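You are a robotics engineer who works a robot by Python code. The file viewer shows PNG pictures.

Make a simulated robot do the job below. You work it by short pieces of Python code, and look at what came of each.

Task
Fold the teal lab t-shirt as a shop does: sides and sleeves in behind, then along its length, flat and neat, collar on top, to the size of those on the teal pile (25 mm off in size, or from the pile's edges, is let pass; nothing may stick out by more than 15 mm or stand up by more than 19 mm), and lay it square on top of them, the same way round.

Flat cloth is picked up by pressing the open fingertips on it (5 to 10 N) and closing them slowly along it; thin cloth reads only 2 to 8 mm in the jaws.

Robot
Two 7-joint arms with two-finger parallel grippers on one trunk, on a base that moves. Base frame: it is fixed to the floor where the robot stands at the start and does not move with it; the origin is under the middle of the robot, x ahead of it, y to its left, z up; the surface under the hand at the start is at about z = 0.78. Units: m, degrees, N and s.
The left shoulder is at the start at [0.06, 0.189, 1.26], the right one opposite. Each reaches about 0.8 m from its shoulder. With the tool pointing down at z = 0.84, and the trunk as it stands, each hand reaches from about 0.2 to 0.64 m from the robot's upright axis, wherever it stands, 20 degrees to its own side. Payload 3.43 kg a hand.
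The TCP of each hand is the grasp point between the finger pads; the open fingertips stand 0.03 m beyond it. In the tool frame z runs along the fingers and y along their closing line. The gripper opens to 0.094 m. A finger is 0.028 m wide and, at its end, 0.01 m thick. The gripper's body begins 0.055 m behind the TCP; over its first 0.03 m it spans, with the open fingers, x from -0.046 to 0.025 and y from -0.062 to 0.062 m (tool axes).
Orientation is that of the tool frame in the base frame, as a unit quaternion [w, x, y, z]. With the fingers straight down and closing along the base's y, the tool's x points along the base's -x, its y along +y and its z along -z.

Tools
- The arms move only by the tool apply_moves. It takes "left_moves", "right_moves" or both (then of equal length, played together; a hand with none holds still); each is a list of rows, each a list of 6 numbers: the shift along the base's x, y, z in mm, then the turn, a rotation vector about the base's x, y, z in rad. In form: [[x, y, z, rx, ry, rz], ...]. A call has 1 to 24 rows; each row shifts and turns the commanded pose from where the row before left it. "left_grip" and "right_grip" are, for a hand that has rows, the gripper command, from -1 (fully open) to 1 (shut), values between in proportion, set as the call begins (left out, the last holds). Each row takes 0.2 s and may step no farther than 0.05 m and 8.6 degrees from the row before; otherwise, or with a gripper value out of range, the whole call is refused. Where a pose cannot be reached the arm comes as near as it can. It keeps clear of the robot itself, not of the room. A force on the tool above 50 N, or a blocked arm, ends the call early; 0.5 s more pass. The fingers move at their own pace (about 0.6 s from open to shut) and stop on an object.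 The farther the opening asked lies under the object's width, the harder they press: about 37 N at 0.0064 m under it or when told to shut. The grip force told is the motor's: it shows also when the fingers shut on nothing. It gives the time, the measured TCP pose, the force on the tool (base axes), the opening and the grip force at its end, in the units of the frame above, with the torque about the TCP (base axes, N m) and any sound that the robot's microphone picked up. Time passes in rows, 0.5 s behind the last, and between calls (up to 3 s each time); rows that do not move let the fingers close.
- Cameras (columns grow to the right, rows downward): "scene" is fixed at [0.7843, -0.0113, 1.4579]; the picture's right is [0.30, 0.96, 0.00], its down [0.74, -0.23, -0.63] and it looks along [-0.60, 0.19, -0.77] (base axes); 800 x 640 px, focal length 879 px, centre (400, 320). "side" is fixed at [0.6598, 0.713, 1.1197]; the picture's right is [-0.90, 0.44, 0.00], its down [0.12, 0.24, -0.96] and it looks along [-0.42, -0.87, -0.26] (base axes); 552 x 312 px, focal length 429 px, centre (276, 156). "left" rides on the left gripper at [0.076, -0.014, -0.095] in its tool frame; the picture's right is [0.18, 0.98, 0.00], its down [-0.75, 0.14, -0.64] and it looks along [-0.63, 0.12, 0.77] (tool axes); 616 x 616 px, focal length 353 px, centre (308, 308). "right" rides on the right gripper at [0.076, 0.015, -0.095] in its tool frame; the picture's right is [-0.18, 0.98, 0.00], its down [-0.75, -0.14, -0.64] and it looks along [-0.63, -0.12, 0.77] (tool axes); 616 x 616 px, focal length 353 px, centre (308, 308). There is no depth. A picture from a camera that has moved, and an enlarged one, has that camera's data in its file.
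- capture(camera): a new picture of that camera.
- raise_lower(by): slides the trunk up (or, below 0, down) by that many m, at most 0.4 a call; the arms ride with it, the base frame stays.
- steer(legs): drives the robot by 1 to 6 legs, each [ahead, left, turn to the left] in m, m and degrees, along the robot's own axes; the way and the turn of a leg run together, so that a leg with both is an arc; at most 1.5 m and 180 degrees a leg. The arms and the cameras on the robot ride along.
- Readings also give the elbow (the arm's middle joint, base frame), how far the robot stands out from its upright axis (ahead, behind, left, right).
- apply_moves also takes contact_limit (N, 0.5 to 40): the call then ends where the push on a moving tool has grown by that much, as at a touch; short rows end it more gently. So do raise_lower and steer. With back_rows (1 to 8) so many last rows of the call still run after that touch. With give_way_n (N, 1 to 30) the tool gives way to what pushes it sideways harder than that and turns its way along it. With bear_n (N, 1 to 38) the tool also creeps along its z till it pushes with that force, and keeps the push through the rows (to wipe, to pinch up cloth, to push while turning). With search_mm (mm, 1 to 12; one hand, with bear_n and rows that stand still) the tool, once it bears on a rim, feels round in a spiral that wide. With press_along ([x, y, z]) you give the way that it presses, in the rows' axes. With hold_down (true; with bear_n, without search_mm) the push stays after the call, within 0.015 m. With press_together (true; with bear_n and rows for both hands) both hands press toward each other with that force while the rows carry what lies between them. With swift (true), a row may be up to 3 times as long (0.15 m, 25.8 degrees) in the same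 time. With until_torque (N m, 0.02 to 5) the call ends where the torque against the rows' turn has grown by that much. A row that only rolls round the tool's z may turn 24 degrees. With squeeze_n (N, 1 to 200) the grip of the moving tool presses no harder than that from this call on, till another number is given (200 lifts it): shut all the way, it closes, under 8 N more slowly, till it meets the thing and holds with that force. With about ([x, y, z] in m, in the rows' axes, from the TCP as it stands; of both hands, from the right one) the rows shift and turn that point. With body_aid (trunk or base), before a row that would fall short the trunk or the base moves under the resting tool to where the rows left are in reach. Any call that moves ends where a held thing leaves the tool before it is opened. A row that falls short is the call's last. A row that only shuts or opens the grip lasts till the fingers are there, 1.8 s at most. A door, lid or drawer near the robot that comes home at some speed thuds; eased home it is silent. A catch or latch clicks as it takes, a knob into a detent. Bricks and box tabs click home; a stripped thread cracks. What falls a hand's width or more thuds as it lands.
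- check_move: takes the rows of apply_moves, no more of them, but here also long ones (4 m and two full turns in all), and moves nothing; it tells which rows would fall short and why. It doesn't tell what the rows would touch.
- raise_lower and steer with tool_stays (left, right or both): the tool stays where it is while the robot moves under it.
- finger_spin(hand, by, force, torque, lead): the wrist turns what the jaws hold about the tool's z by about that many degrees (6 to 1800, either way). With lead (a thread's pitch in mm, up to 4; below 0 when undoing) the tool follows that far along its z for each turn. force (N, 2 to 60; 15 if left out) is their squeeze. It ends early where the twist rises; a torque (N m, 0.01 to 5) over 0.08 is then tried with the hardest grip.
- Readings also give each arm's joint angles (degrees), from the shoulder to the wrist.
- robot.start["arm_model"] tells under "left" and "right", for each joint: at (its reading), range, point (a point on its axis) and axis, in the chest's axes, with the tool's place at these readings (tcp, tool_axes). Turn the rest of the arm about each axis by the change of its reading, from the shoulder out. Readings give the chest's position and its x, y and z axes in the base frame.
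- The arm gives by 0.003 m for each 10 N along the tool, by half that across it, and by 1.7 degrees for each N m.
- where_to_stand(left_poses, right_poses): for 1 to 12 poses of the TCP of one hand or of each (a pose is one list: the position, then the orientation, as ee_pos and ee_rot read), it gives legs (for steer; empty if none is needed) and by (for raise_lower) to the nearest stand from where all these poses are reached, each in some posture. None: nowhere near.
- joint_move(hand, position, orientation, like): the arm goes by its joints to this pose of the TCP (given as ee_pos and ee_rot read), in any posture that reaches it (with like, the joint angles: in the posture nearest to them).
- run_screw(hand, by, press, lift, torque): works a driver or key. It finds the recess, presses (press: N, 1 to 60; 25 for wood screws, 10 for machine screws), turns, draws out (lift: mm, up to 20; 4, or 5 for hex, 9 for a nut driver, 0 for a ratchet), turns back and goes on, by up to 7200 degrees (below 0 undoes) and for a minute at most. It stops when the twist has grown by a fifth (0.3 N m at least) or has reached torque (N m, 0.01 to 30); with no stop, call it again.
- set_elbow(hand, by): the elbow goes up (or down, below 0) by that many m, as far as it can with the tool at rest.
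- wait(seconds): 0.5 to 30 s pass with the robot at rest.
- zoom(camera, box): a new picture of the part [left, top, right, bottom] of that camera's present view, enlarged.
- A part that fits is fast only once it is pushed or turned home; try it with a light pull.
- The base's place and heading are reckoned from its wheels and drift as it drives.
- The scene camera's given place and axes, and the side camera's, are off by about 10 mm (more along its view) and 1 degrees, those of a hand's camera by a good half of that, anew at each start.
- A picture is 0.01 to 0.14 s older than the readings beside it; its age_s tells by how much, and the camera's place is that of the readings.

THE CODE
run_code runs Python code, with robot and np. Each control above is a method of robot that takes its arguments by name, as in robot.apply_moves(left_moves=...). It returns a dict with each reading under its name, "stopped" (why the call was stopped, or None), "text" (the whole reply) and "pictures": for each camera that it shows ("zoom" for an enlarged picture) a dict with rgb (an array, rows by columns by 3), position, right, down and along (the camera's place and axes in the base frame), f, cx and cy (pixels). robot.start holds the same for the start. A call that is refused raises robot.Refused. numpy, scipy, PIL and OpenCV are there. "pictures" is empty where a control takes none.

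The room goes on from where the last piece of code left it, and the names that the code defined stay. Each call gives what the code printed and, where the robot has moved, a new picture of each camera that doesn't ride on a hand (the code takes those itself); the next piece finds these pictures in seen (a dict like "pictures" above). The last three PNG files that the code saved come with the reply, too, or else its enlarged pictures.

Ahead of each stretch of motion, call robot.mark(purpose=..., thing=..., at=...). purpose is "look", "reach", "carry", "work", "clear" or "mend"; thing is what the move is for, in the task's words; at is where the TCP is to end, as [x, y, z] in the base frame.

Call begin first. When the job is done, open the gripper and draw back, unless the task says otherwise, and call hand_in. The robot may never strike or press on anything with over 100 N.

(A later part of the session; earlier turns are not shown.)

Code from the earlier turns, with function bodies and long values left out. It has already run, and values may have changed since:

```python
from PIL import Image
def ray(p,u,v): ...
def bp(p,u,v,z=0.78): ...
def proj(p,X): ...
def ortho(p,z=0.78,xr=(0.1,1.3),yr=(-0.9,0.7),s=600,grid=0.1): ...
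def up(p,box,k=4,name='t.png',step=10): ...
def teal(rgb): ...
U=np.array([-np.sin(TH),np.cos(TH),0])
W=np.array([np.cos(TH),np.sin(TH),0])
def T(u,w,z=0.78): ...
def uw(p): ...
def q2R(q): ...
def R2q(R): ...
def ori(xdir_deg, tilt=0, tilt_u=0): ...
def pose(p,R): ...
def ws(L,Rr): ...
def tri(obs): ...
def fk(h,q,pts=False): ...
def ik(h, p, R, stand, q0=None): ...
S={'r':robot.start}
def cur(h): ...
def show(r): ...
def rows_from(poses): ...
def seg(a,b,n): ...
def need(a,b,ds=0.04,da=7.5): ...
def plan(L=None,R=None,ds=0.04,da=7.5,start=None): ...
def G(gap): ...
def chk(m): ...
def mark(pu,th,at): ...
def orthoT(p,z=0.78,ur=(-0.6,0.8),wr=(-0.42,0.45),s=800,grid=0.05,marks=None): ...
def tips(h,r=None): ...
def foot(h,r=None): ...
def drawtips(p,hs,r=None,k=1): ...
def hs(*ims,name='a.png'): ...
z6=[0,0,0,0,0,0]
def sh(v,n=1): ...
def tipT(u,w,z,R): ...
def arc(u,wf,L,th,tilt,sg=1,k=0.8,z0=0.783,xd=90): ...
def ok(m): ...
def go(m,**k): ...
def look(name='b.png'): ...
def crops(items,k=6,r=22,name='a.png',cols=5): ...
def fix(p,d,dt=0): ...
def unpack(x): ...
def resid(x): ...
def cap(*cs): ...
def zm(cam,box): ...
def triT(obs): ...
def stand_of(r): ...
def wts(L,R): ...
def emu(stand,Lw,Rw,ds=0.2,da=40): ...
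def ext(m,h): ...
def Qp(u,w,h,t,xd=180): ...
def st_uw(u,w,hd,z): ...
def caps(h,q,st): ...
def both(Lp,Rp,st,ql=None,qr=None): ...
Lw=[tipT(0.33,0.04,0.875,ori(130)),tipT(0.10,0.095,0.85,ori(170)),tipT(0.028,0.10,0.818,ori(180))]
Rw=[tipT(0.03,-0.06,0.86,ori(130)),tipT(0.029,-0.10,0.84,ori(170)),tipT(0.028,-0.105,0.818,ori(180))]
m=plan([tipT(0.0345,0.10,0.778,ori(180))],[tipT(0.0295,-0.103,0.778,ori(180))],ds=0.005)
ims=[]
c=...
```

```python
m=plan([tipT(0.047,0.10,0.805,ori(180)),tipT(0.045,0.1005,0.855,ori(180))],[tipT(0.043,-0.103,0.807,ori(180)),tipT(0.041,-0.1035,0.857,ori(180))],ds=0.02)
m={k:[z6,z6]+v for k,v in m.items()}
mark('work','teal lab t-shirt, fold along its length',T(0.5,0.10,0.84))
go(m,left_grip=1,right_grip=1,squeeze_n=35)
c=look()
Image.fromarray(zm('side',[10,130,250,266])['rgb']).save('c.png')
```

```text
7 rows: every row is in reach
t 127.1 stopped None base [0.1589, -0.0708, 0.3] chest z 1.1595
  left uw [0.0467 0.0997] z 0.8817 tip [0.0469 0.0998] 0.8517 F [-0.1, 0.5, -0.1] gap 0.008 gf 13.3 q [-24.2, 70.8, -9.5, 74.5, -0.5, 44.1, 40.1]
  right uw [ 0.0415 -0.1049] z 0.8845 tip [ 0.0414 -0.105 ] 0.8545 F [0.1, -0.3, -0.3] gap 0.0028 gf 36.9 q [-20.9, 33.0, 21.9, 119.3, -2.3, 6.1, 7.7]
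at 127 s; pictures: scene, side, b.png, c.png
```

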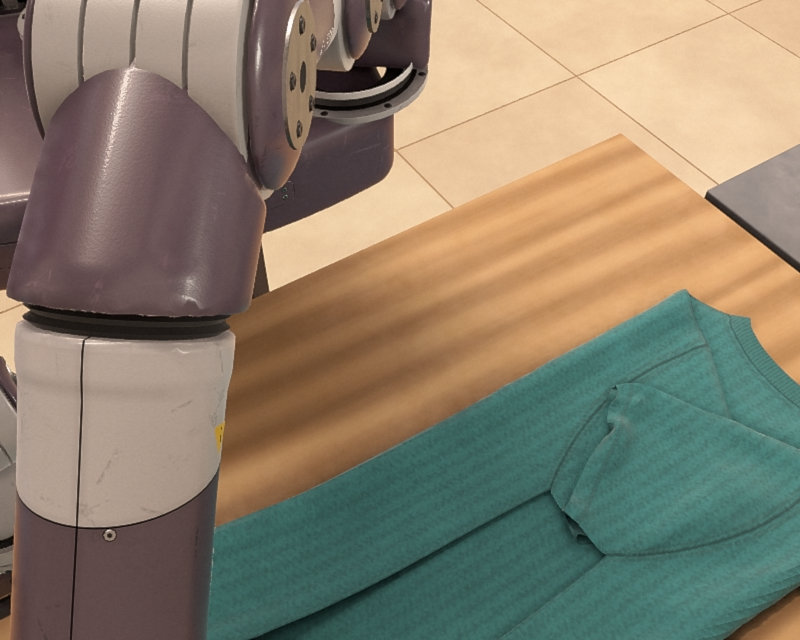

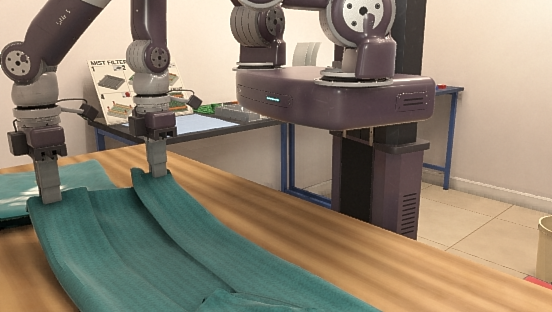

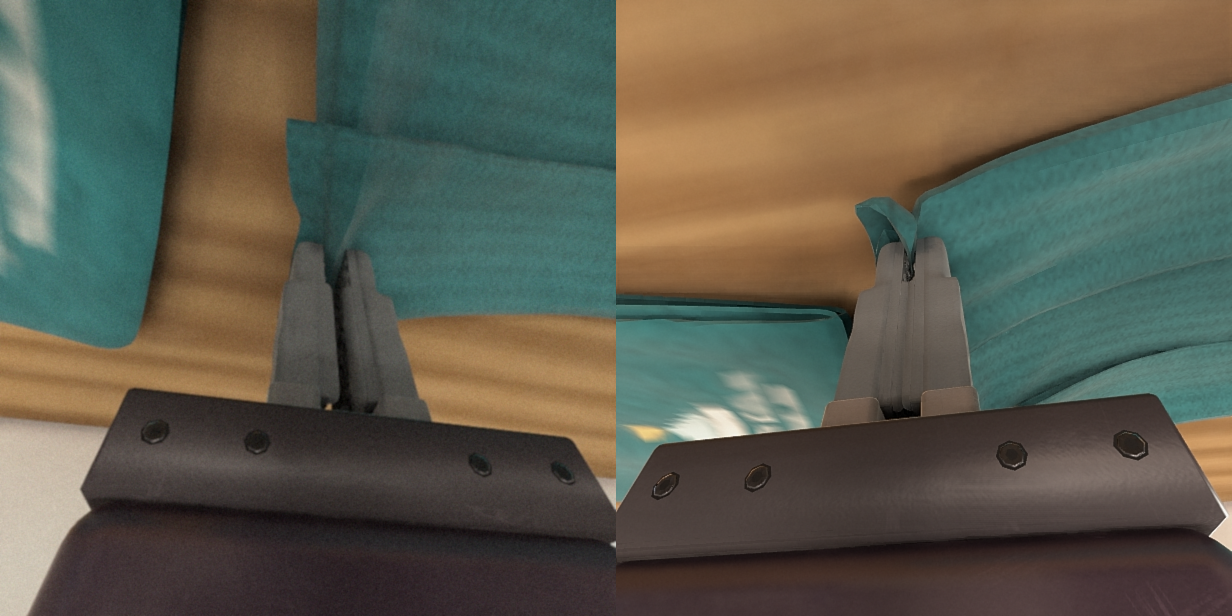

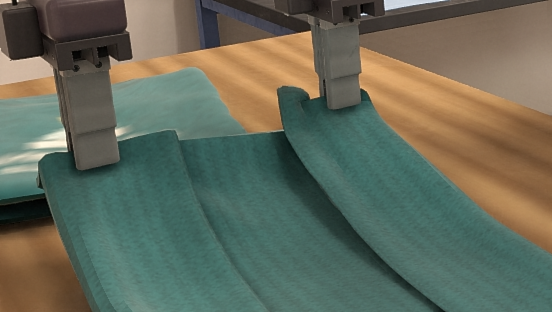

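```python
r=show(robot.raise_lower(by=0.225))
c=look()
orthoT(c['scene'],z=0.785,ur=(-0.05,0.8),wr=(-0.2,0.22),s=1300).save('c.png')
```

```text
t 131.0 stopped None base [0.1589, -0.0709, 0.3] chest z 1.3836
  left uw [0.0466 0.1006] z 1.106 tip [0.0468 0.1006] 1.076 F [-0.3, 0.4, -0.4] gap 0.0073 gf 10.1 q [-24.3, 71.0, -10.0, 74.8, -0.5, 44.2, 40.0]
  right uw [ 0.0419 -0.1039] z 1.1091 tip [ 0.0418 -0.1041] 1.0791 F [0.1, -0.2, -0.3] gap 0.0028 gf 37.0 q [-21.0, 32.9, 21.8, 119.4, -2.3, 6.1, 7.9]
at 132 s; pictures: scene, side, b.png, c.png
```

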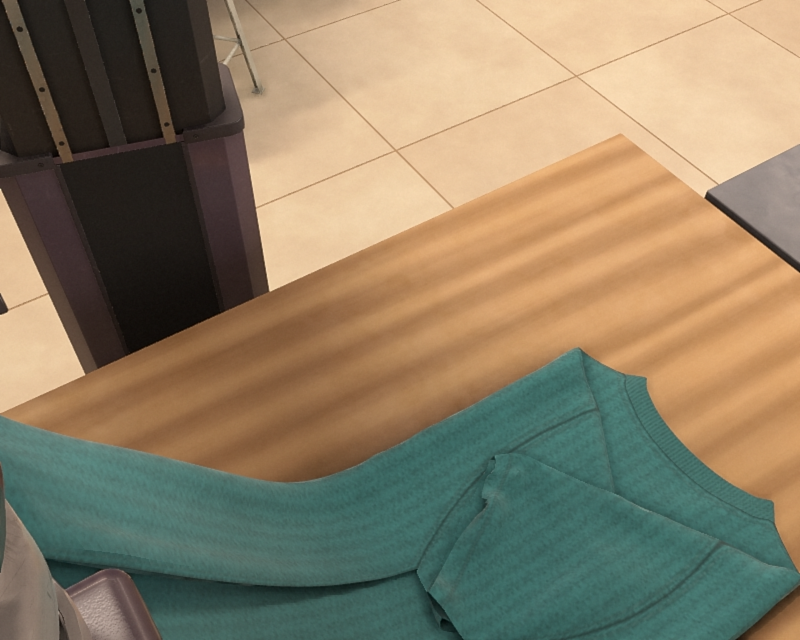

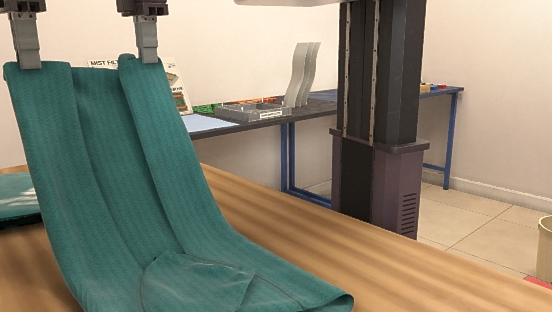

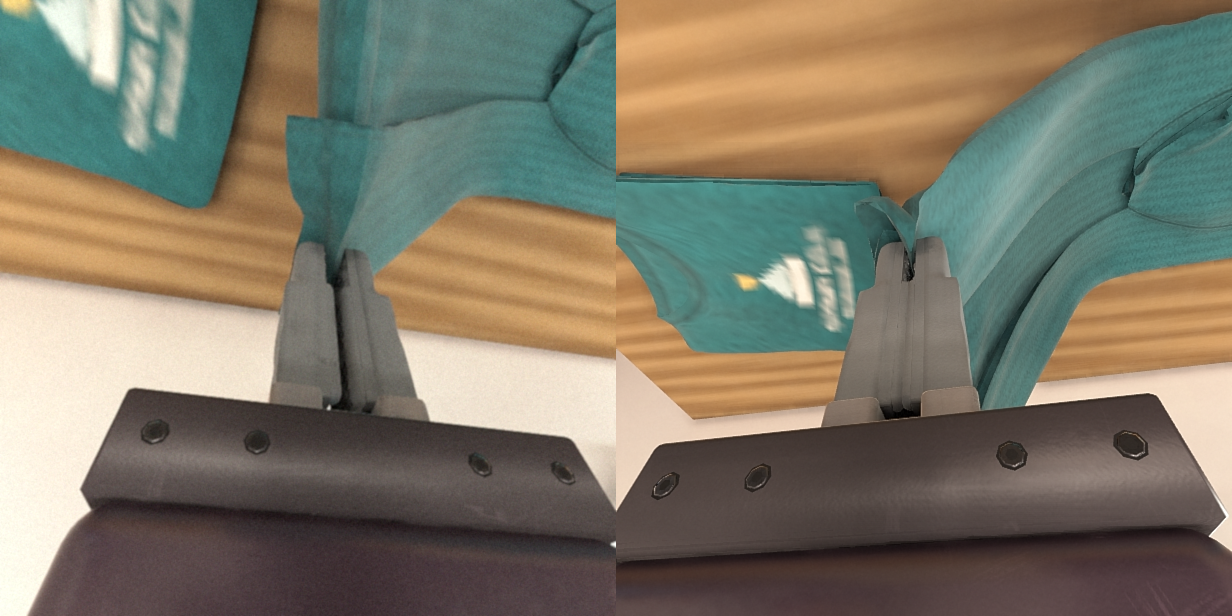

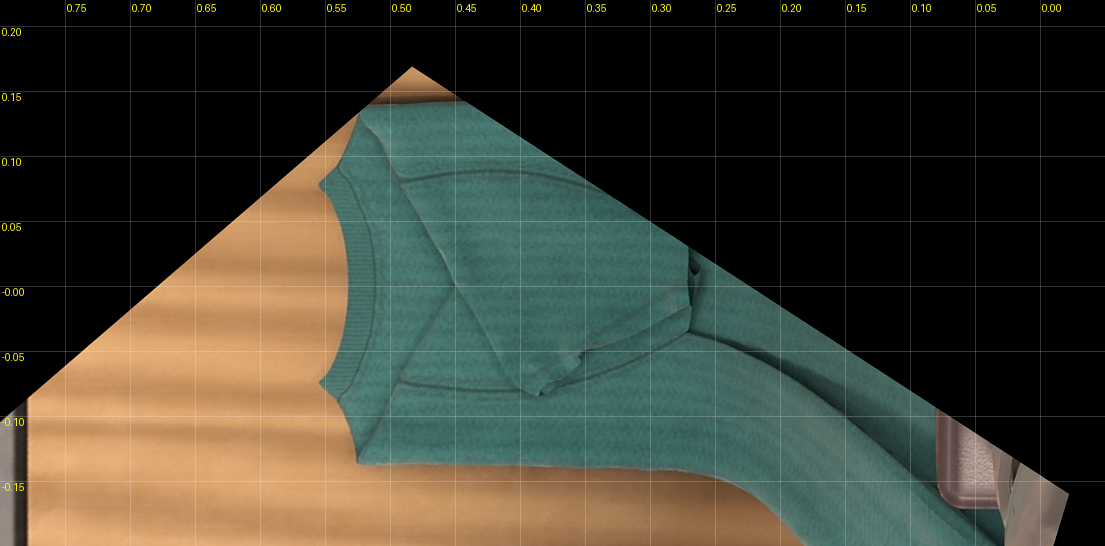

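```python
CP=c
def leg(du,dw,turn=0):
    h=np.radians(S['r']['robot x, y, heading'][2]); d=du*U+dw*W
    return [float(d[0]*np.cos(h)+d[1]*np.sin(h)),float(-d[0]*np.sin(h)+d[1]*np.cos(h)),float(turn)]
r=show(robot.steer(legs=[leg(0.148,0.002)])); print(r.get('cut short'))
path=[(0.205,0.268),(0.26,0.215),(0.32,0.158),(0.38,0.102),(0.42,0.065),(0.445,0.04)]
Lw=[tipT(u+0.002,0.104,0.782+h,ori(180)) for u,h in path]; Rw=[tipT(u-0.002,-0.10,0.785+h,ori(180)) for u,h in path]
m=plan(Lw,Rw,ds=0.03); ok(m)
c=look()
```

```text
t 133.6 stopped None base [0.1268, 0.0711, 0.3] chest z 1.3838
  left uw [0.1961 0.1019] z 1.1068 tip [0.1962 0.102 ] 1.0768 F [0.0, 0.2, -0.3] gap 0.0073 gf 10.1 q [-24.2, 70.9, -10.0, 74.9, -0.4, 44.2, 40.0]
  right uw [ 0.1907 -0.1024] z 1.11 tip [ 0.1905 -0.1025] 1.08 F [0.3, -0.4, -0.3] gap 0.0028 gf 36.8 q [-21.0, 32.9, 21.7, 119.4, -2.5, 6.2, 8.0]
None
14 rows: every row is in reach
at 135 s; pictures: scene, side, b.png
```

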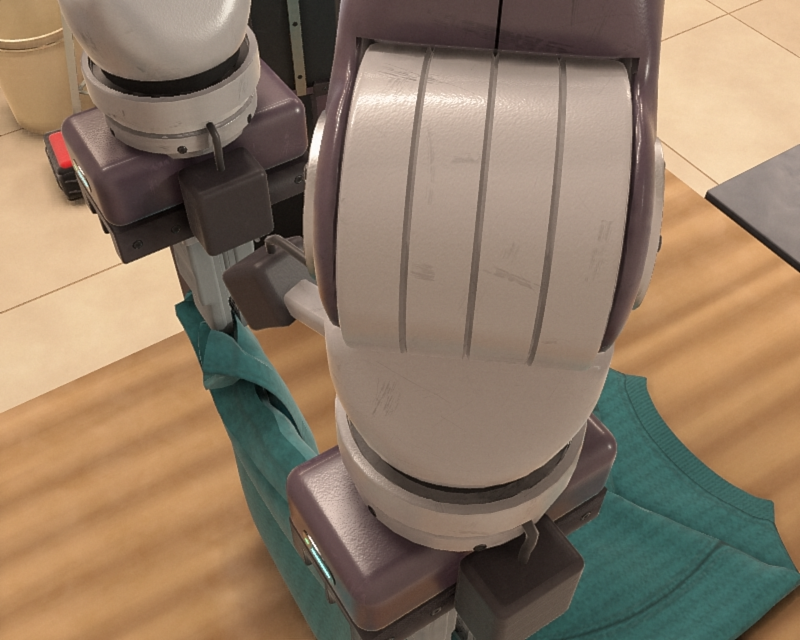

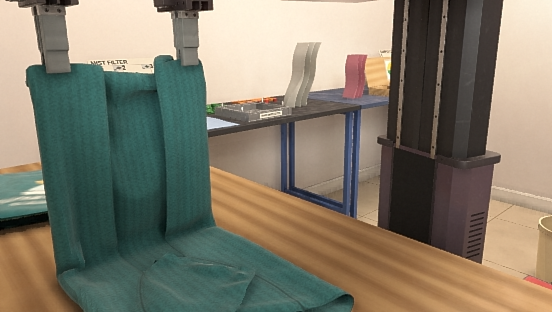

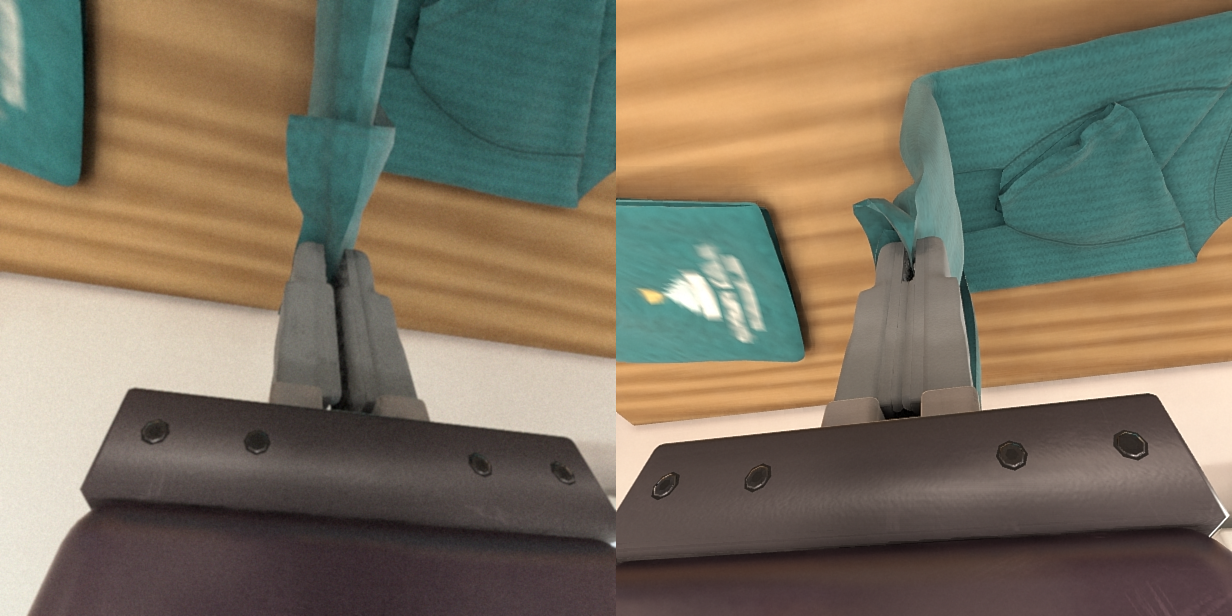

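```python
Image.fromarray(zm('side',[10,40,230,165])['rgb']).resize((1104,624),Image.BICUBIC).save('a.png')
Image.fromarray(zm('scene',[140,260,390,460])['rgb']).save('c.png')
```

```text
at 135 s; pictures: a.png, c.png
```

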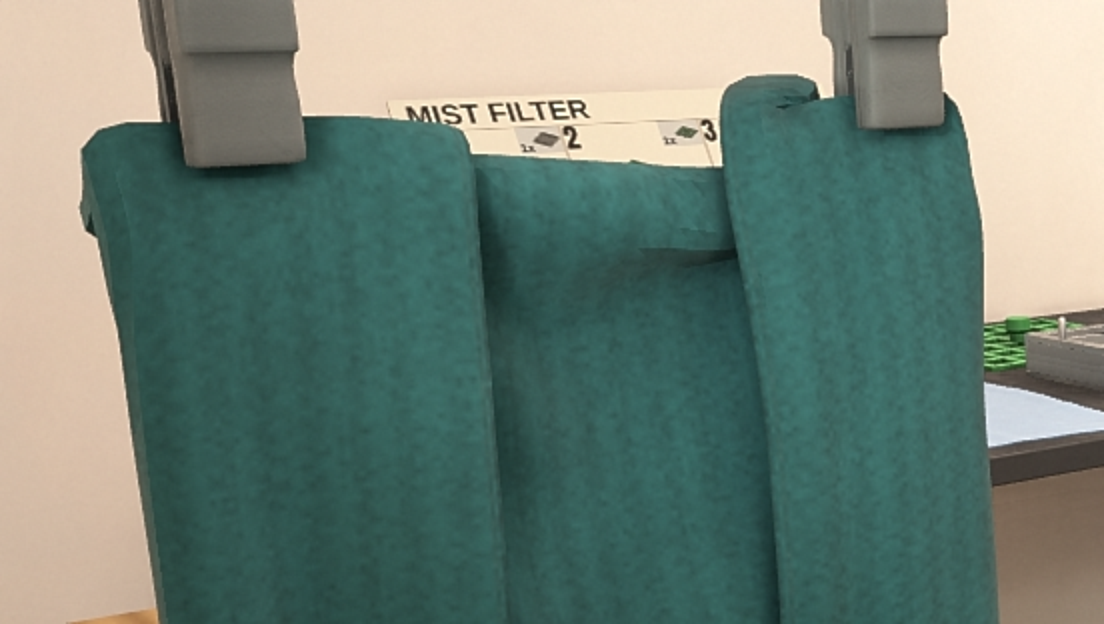

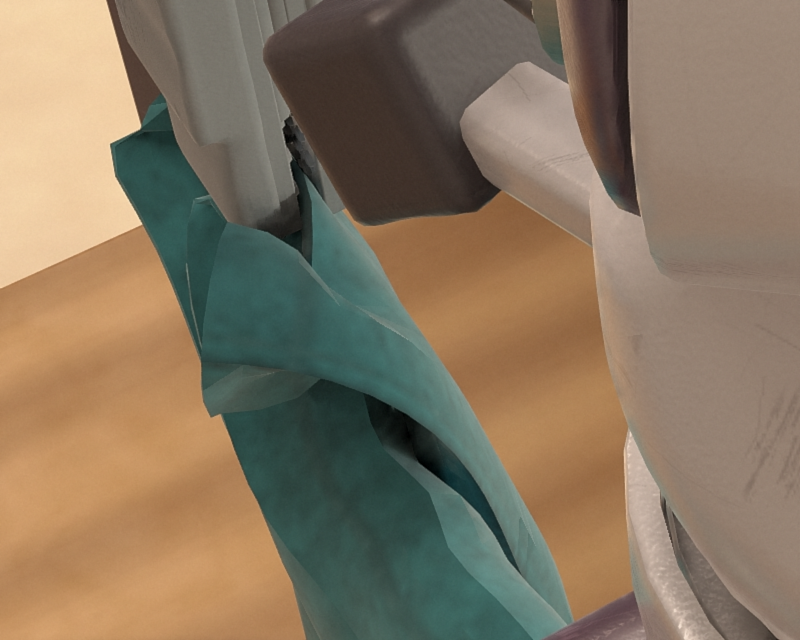

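```python
go(m)
c=look()
orthoT(c['scene'],z=0.795,ur=(0.05,0.7),wr=(-0.2,0.22),s=1600).save('c.png')
hs(orthoT(c['left'],z=0.79,ur=(0.15,0.62),wr=(-0.2,0.22),s=1300),orthoT(c['right'],z=0.79,ur=(0.15,0.62),wr=(-0.2,0.22),s=1300));
```

```text
14 rows: every row is in reach
t 138.4 stopped None base [0.1268, 0.071, 0.3] chest z 1.3823
  left uw [0.4453 0.1042] z 0.8513 tip [0.4452 0.1041] 0.8213 F [-0.2, 0.0, 0.1] gap 0.0073 gf 10.2 q [4.1, 97.6, -2.1, 70.7, 0.2, 13.8, 11.0]
  right uw [ 0.4416 -0.1001] z 0.854 tip [ 0.4416 -0.1001] 0.824 F [0.2, -0.8, 0.2] gap 0.0028 gf 36.8 q [-58.5, 88.1, 17.9, 58.3, -0.2, 15.6, 43.2]
at 138 s; pictures: scene, side, b.png, c.png, a.png
```

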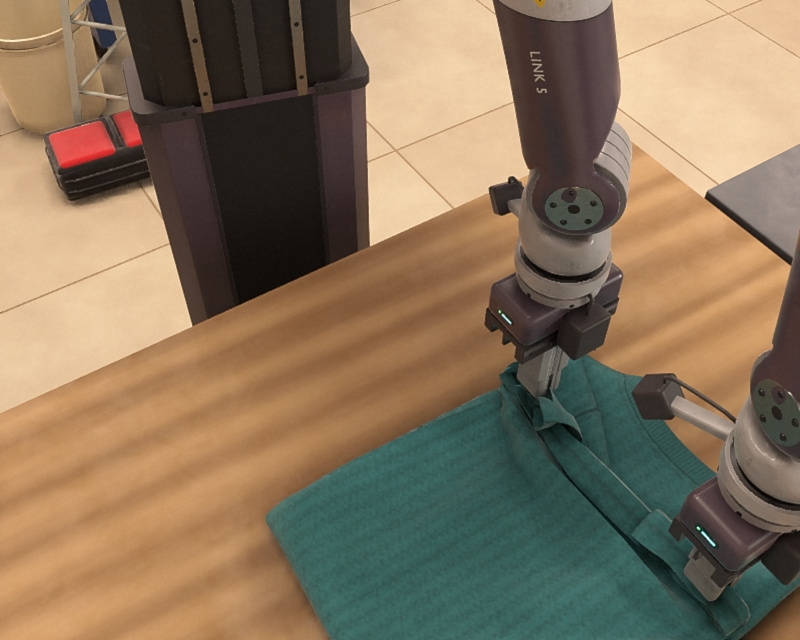

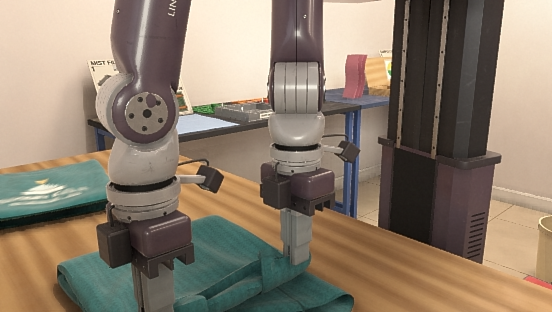

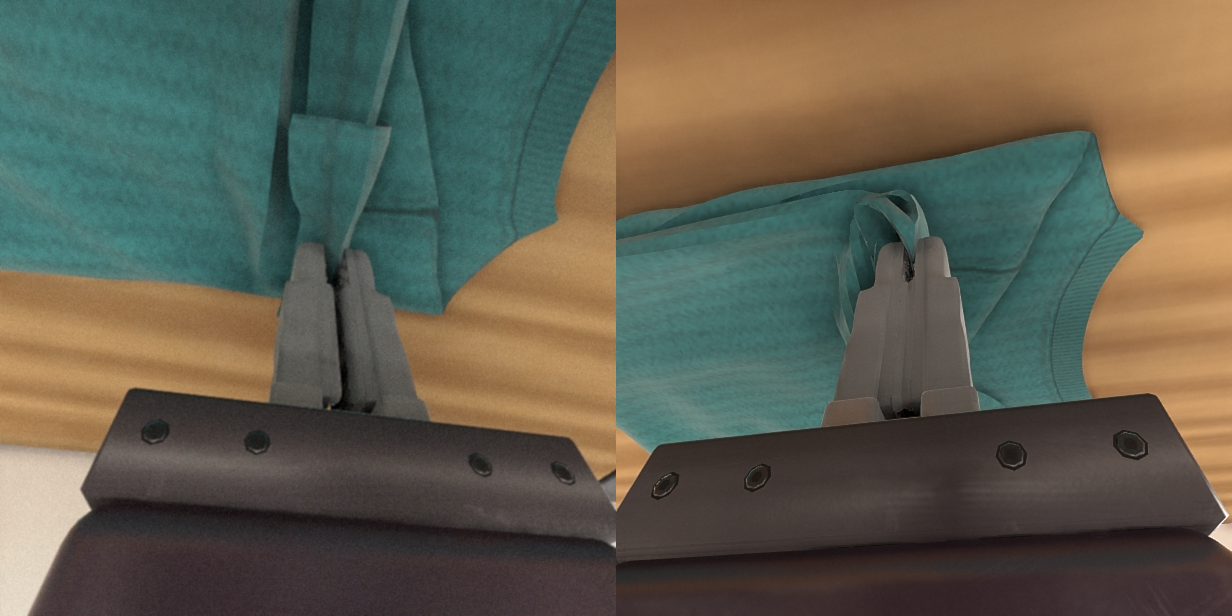

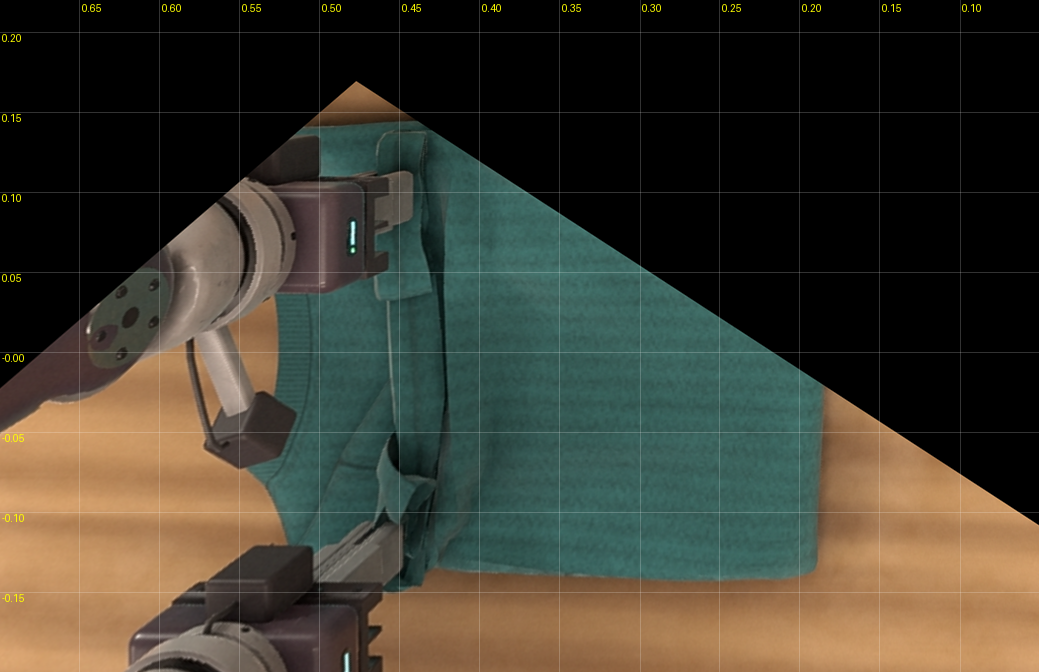

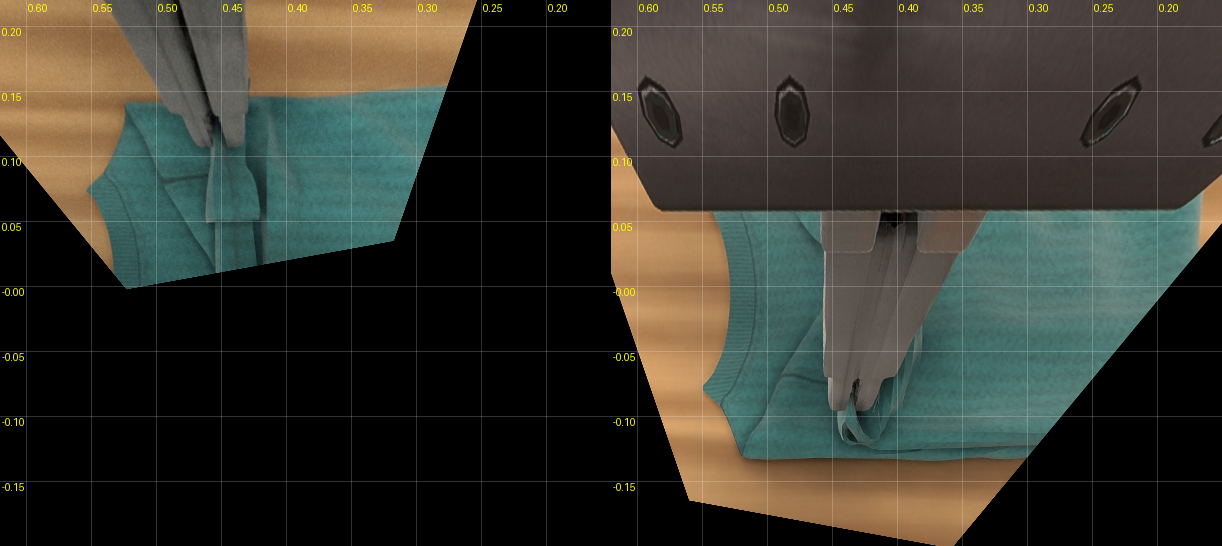

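```python
go(plan([tipT(0.48,0.104,0.816,ori(180))],[tipT(0.476,-0.101,0.819,ori(180))],ds=0.009))
c=look()
orthoT(c['scene'],z=0.795,ur=(0.05,0.7),wr=(-0.2,0.22),s=1600).save('c.png')
hs(orthoT(c['left'],z=0.783,ur=(0.15,0.62),wr=(-0.2,0.22),s=1300),orthoT(c['right'],z=0.783,ur=(0.15,0.62),wr=(-0.2,0.22),s=1300));
```

```text
4 rows: right hand would fall short: row 1, 2, 3, 4 (row 1: the arm would meet the robot's body; short by 0.008 m and 0.0 degrees; the last pose is in reach with the trunk moved by -0.05 m; with body_aid the robot looks for a place from which the rows are in reach)
Traceback (most recent call last):
  File "code70", line 2, in <module>
    go(plan([tipT(0.48,0.104,0.816,ori(180))],[tipT(0.476,-0.101,0.819,ori(180))],ds=0.009))
    ~~^^^^^^^^^^^^^^^^^^^^^^^^^^^^^^^^^^^^^^^^^^^^^^^^^^^^^^^^^^^^^^^^^^^^^^^^^^^^^^^^^^^^^^
  File "code17", line 6, in go
    assert ok(m),'not in reach'
           ~~^^^
AssertionError: not in reach
at 138 s; pictures: scene, side
```

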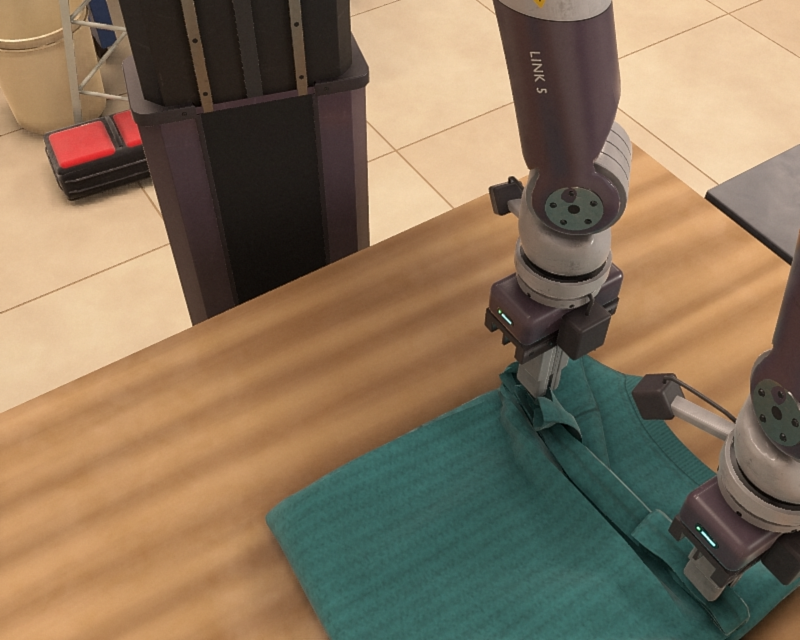

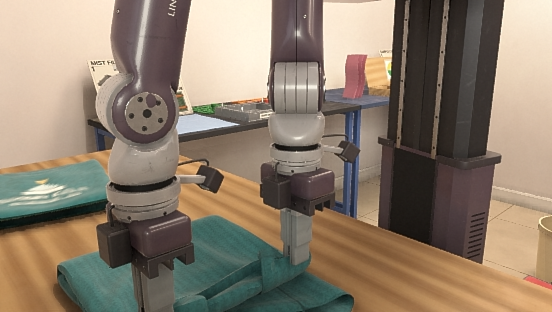

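```python
x,y,h=S['r']['robot x, y, heading']
for zc_ in (1.33,1.30,1.27):
    print(zc_)
    emu((x,y,h,zc_),[cur('left'),tipT(0.505,0.104,0.812,ori(180)),tipT(0.53,0.104,0.84,ori(180))],[cur('right'),tipT(0.50,-0.101,0.815,ori(180)),tipT(0.525,-0.101,0.84,ori(180))],ds=0.02)
    both(tipT(0.505,0.104,0.812,ori(180)),tipT(0.50,-0.101,0.815,ori(180)),(x,y,h,zc_),S['r']['left_joint angles'],S['r']['right_joint angles'])
    both(cur('left'),cur('right'),(x,y,h,zc_),S['r']['left_joint angles'],S['r']['right_joint angles'])
    both(tipT(0.225,0.104,0.785,ori(180,0,11)),tipT(0.225,-0.10,0.785,ori(180,0,11)),(x,y,h,zc_))
```

```text
1.33
9 rows: every row is in reach
  L [13. 88. -0. 82.  0. 10.  2.] 0.0 R [-65.  86.  14.  56.   0.  24.  49.] 0.0 min dist 0.136
  L [ 5. 87. -1. 82.  1. 12. 10.] 0.0 R [-59.  77.  20.  68.   0.  15.  44.] 0.0 min dist 0.13
  L [-25. 119. -12.  25. -10.  53.  47.] 14.9 R [-20.  59.  73.  41.  61.  13. -56.] 0.0 min dist 0.147
1.3
11 rows: every row is in reach
  L [13. 83.  0. 87.  0. 10.  2.] 0.0 R [-65.  79.  15.  62.   0.  24.  49.] 0.0 min dist 0.124
  L [ 5. 82. -0. 87.  1. 12. 10.] 0.0 R [-59.  71.  21.  73.   0.  15.  44.] 0.0 min dist 0.125
  L [-25. 113. -12.  33. -10.  53.  47.] 6.5 R [-20.  50.  77.  46.  59.  13. -54.] 0.0 min dist 0.152
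1.27
12 rows: every row is in reach
  L [13. 77.  0. 92.  0. 11.  2.] 0.0 R [-65.  73.  16.  67.   0.  24.  49.] 0.0 min dist 0.116
  L [ 5. 76. -1. 92.  1. 12. 10.] 0.0 R [-59.  66.  21.  78.   0.  16.  44.] 0.0 min dist 0.123
  L [-25. 106. -12.  41. -10.  53.  47.] 0.7 R [-20.  42.  79.  51.  55.  13. -50.] 0.0 min dist 0.154
at 138 s; pictures: scene, side
```

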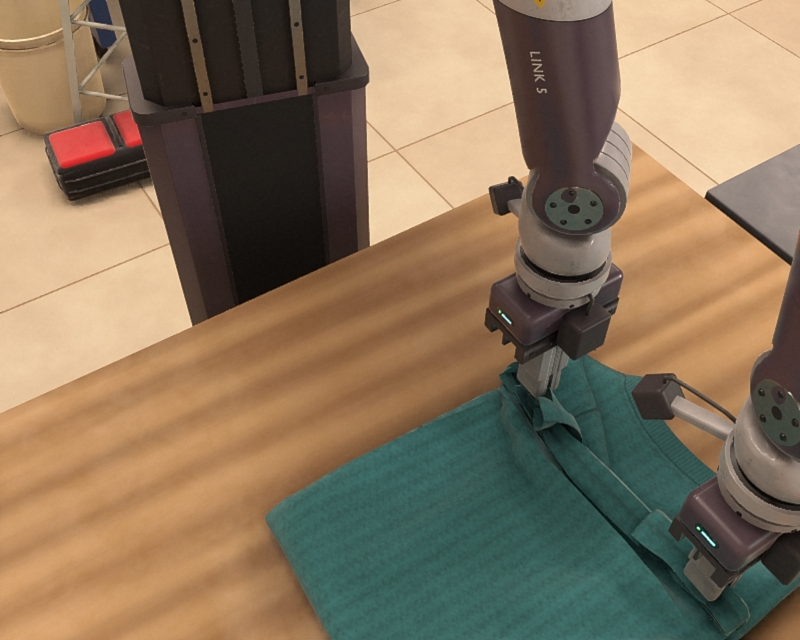

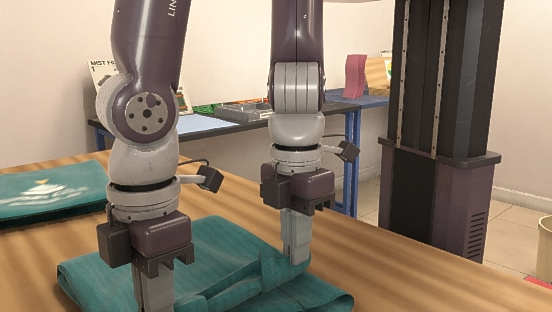

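```python
r=show(robot.raise_lower(by=-0.06,tool_stays='both')); print(r.get('cut short'))
go(plan([tipT(0.48,0.104,0.816,ori(180))],[tipT(0.476,-0.101,0.819,ori(180))],ds=0.009))
c=look()
orthoT(c['scene'],z=0.795,ur=(0.05,0.7),wr=(-0.2,0.22),s=1600).save('c.png')
hs(orthoT(c['left'],z=0.783,ur=(0.15,0.62),wr=(-0.2,0.22),s=1300),orthoT(c['right'],z=0.783,ur=(0.15,0.62),wr=(-0.2,0.22),s=1300));
```

```text
t 141.0 stopped None base [0.1268, 0.071, 0.3] chest z 1.3506
  left uw [0.4453 0.1042] z 0.8522 tip [0.4452 0.1041] 0.8222 F [-0.1, 0.1, -0.1] gap 0.0073 gf 10.8 q [4.1, 92.8, -5.4, 80.2, 0.2, 12.3, 11.1]
  right uw [ 0.4415 -0.0997] z 0.8554 tip [ 0.4415 -0.0997] 0.8254 F [0.5, -0.8, 0.2] gap 0.0028 gf 37.4 q [-58.5, 82.6, 15.3, 68.2, -0.2, 13.9, 43.1]
None
4 rows: every row is in reach
t 142.9 stopped None base [0.1268, 0.071, 0.3] chest z 1.3506
  left uw [0.4786 0.1039] z 0.8462 tip [0.4785 0.1039] 0.8162 F [-0.1, -0.1, -0.1] gap 0.0073 gf 10.3 q [8.7, 93.2, -4.5, 80.1, 0.3, 11.3, 6.3]
  right uw [ 0.4758 -0.1008] z 0.8488 tip [ 0.4758 -0.1008] 0.8188 F [0.5, -0.8, -0.2] gap 0.0028 gf 37.2 q [-61.9, 87.3, 12.0, 61.4, -0.2, 19.2, 46.5]
at 143 s; pictures: scene, side, b.png, c.png, a.png
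```

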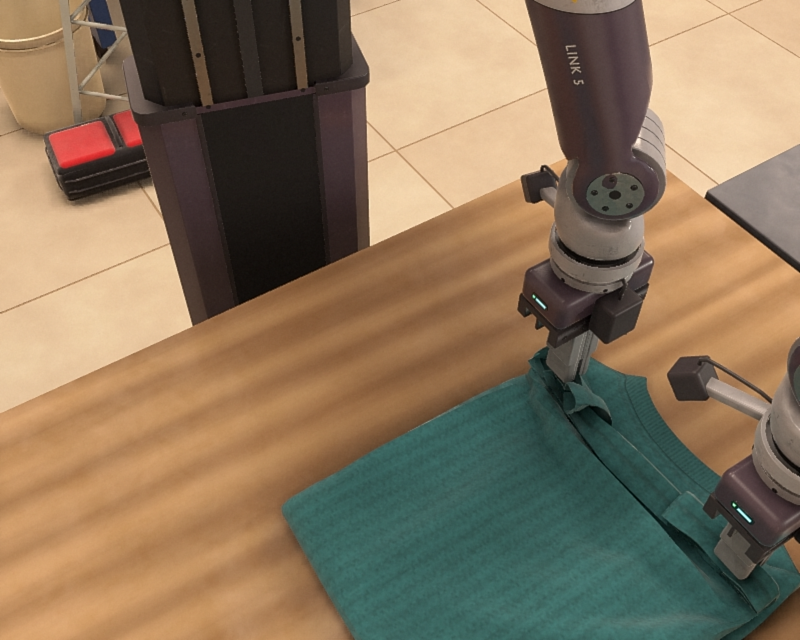

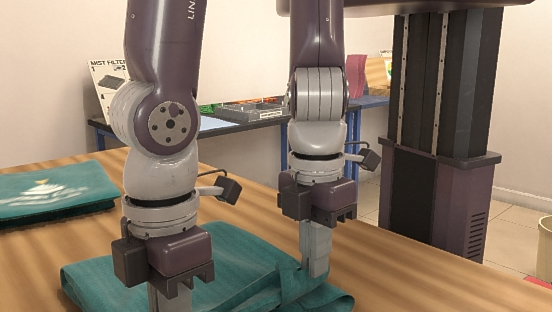

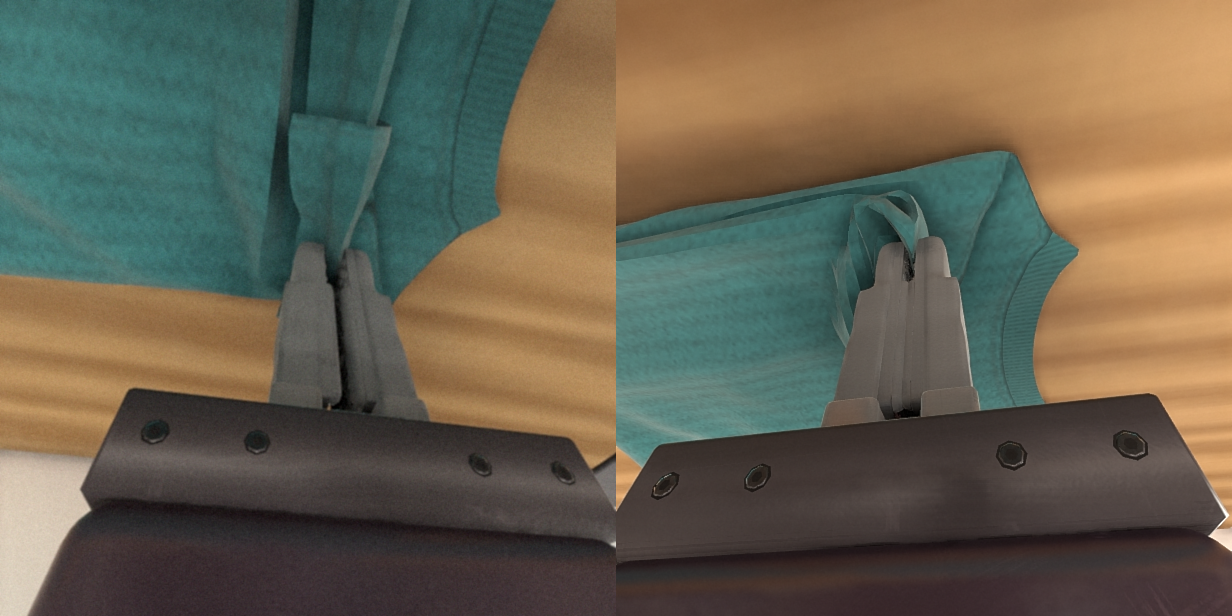

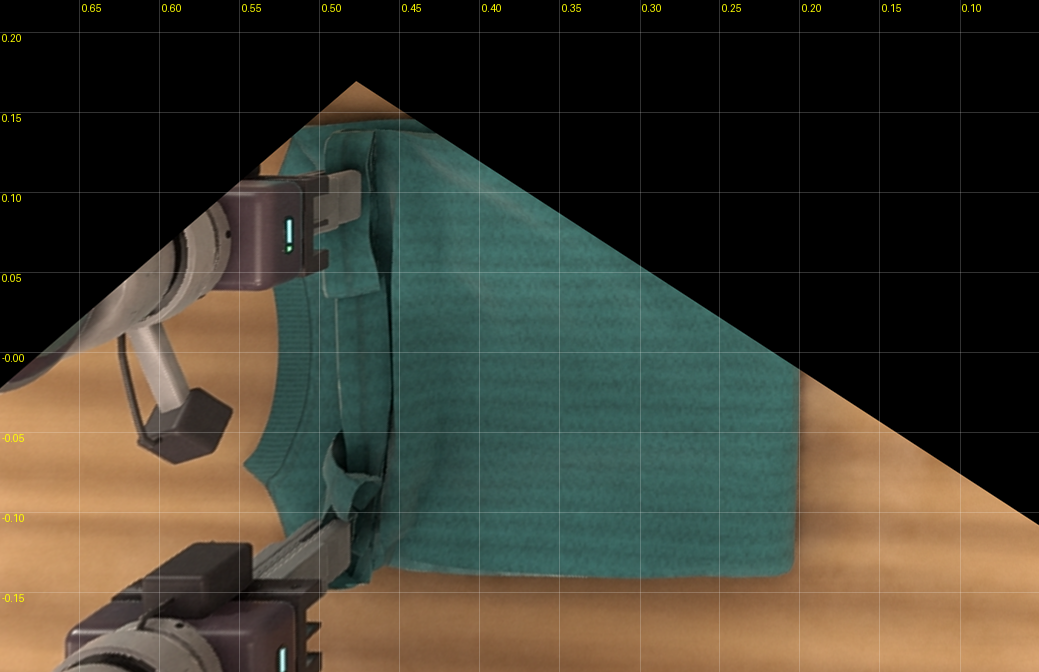

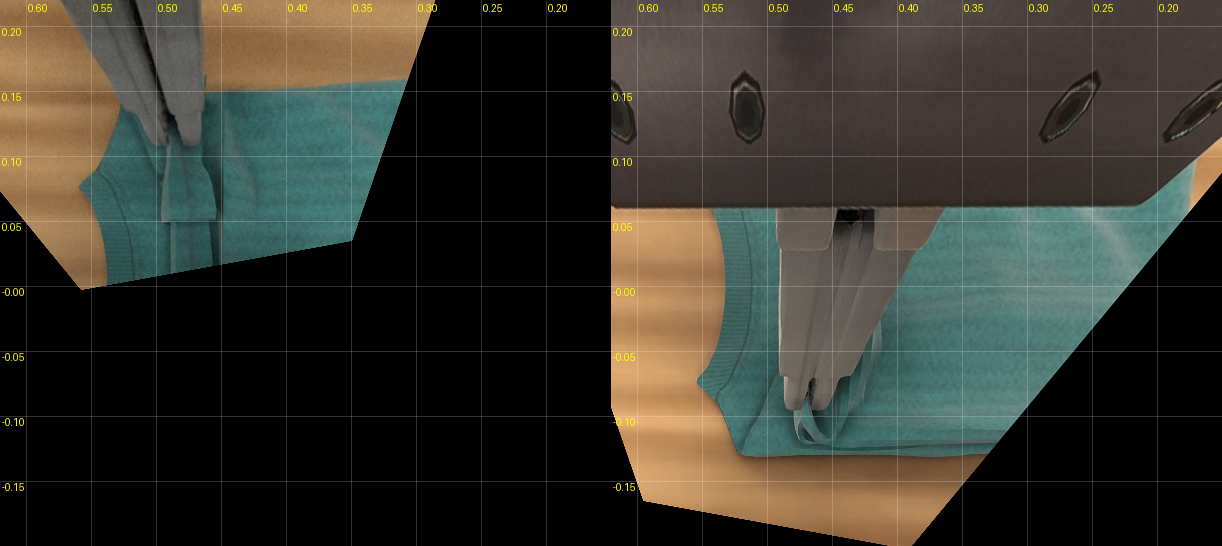

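```python
go(plan([tipT(0.50,0.104,0.811,ori(180))],[tipT(0.497,-0.102,0.814,ori(180))],ds=0.008))
mark('clear','teal lab t-shirt, hem',T(0.505,0.104,0.842))
go(plan([tipT(0.501,0.104,0.811,ori(180))],[tipT(0.498,-0.102,0.814,ori(180))],ds=0.008),left_grip=G(0.055),right_grip=G(0.055),squeeze_n=200)
c=look()
Image.fromarray(zm('scene',[480,320,800,640])['rgb']).save('c.png')
Image.fromarray(zm('side',[200,220,380,312])['rgb']).resize((1104,624),Image.BICUBIC).save('a.png')
```

```text
3 rows: right hand would fall short: row 2, 3 (row 2: the arm would meet the robot's body; short by 0.007 m and 0.0 degrees; no clear posture reaches the last pose from here; it does with the base 0.0 m ahead and 0.1 to the left; it does with the tool turned by [7.0, 13.0, 0.0] degrees about the base axes; with body_aid the robot looks for a place from which the rows are in reach)
Traceback (most recent call last):
  File "code73", line 2, in <module>
    go(plan([tipT(0.50,0.104,0.811,ori(180))],[tipT(0.497,-0.102,0.814,ori(180))],ds=0.008))
    ~~^^^^^^^^^^^^^^^^^^^^^^^^^^^^^^^^^^^^^^^^^^^^^^^^^^^^^^^^^^^^^^^^^^^^^^^^^^^^^^^^^^^^^^
  File "code17", line 6, in go
    assert ok(m),'not in reach'
           ~~^^^
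AssertionError: not in reach
at 143 s; pictures: scene, side
```

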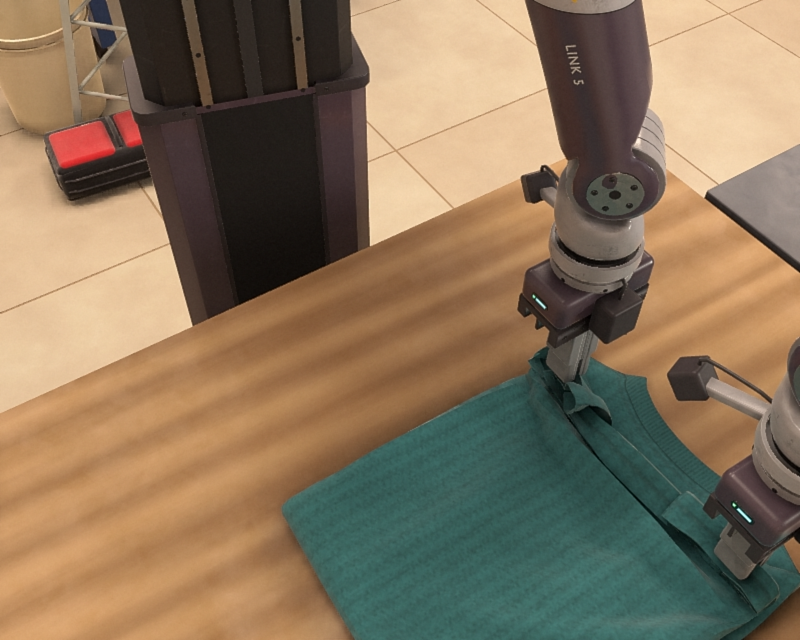

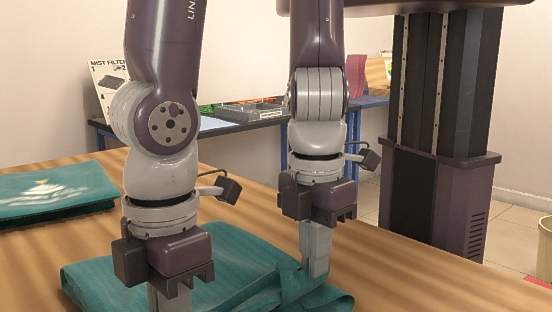

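```python
mark('work','teal lab t-shirt, fold along its length',T(0.50,0.104,0.841))
r=show(robot.steer(legs=[leg(0.09,0.0)],tool_stays='both')); print(r.get('cut short'))
go(plan([tipT(0.50,0.104,0.811,ori(180))],[tipT(0.497,-0.102,0.814,ori(180))],ds=0.008))
c=look()
orthoT(c['scene'],z=0.795,ur=(0.05,0.7),wr=(-0.2,0.22),s=1600).save('c.png')
hs(drawtips(c['scene'],['left','right']),drawtips(c['side'],['left','right']));
```

```text
t 145.5 stopped None base [0.0963, 0.1676, 0.4] chest z 1.3506
  left uw [0.482  0.1045] z 0.846 tip [0.482  0.1044] 0.816 F [0.0, -0.1, 0.1] gap 0.0073 gf 9.9 q [-3.4, 95.1, -5.3, 74.2, -0.1, 15.9, 18.8]
  right uw [ 0.4791 -0.1006] z 0.8496 tip [ 0.4791 -0.1006] 0.8196 F [0.7, -0.4, 0.1] gap 0.0028 gf 37.2 q [-52.3, 79.2, 20.4, 74.0, -0.4, 6.4, 37.2]
None
3 rows: every row is in reach
t 146.6 stopped None base [0.0964, 0.1674, 0.4] chest z 1.3506
  left uw [0.4998 0.104 ] z 0.8408 tip [0.4997 0.1039] 0.8108 F [0.0, -0.1, 0.1] gap 0.0073 gf 9.9 q [-1.1, 95.3, -4.7, 74.5, 0.2, 14.8, 16.3]
  right uw [ 0.4971 -0.1016] z 0.844 tip [ 0.4971 -0.1016] 0.814 F [0.7, -0.7, 0.5] gap 0.0028 gf 36.5 q [-54.6, 81.4, 19.0, 70.9, -0.5, 8.6, 39.6]
at 147 s; pictures: scene, side, b.png, c.png, a.png
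```

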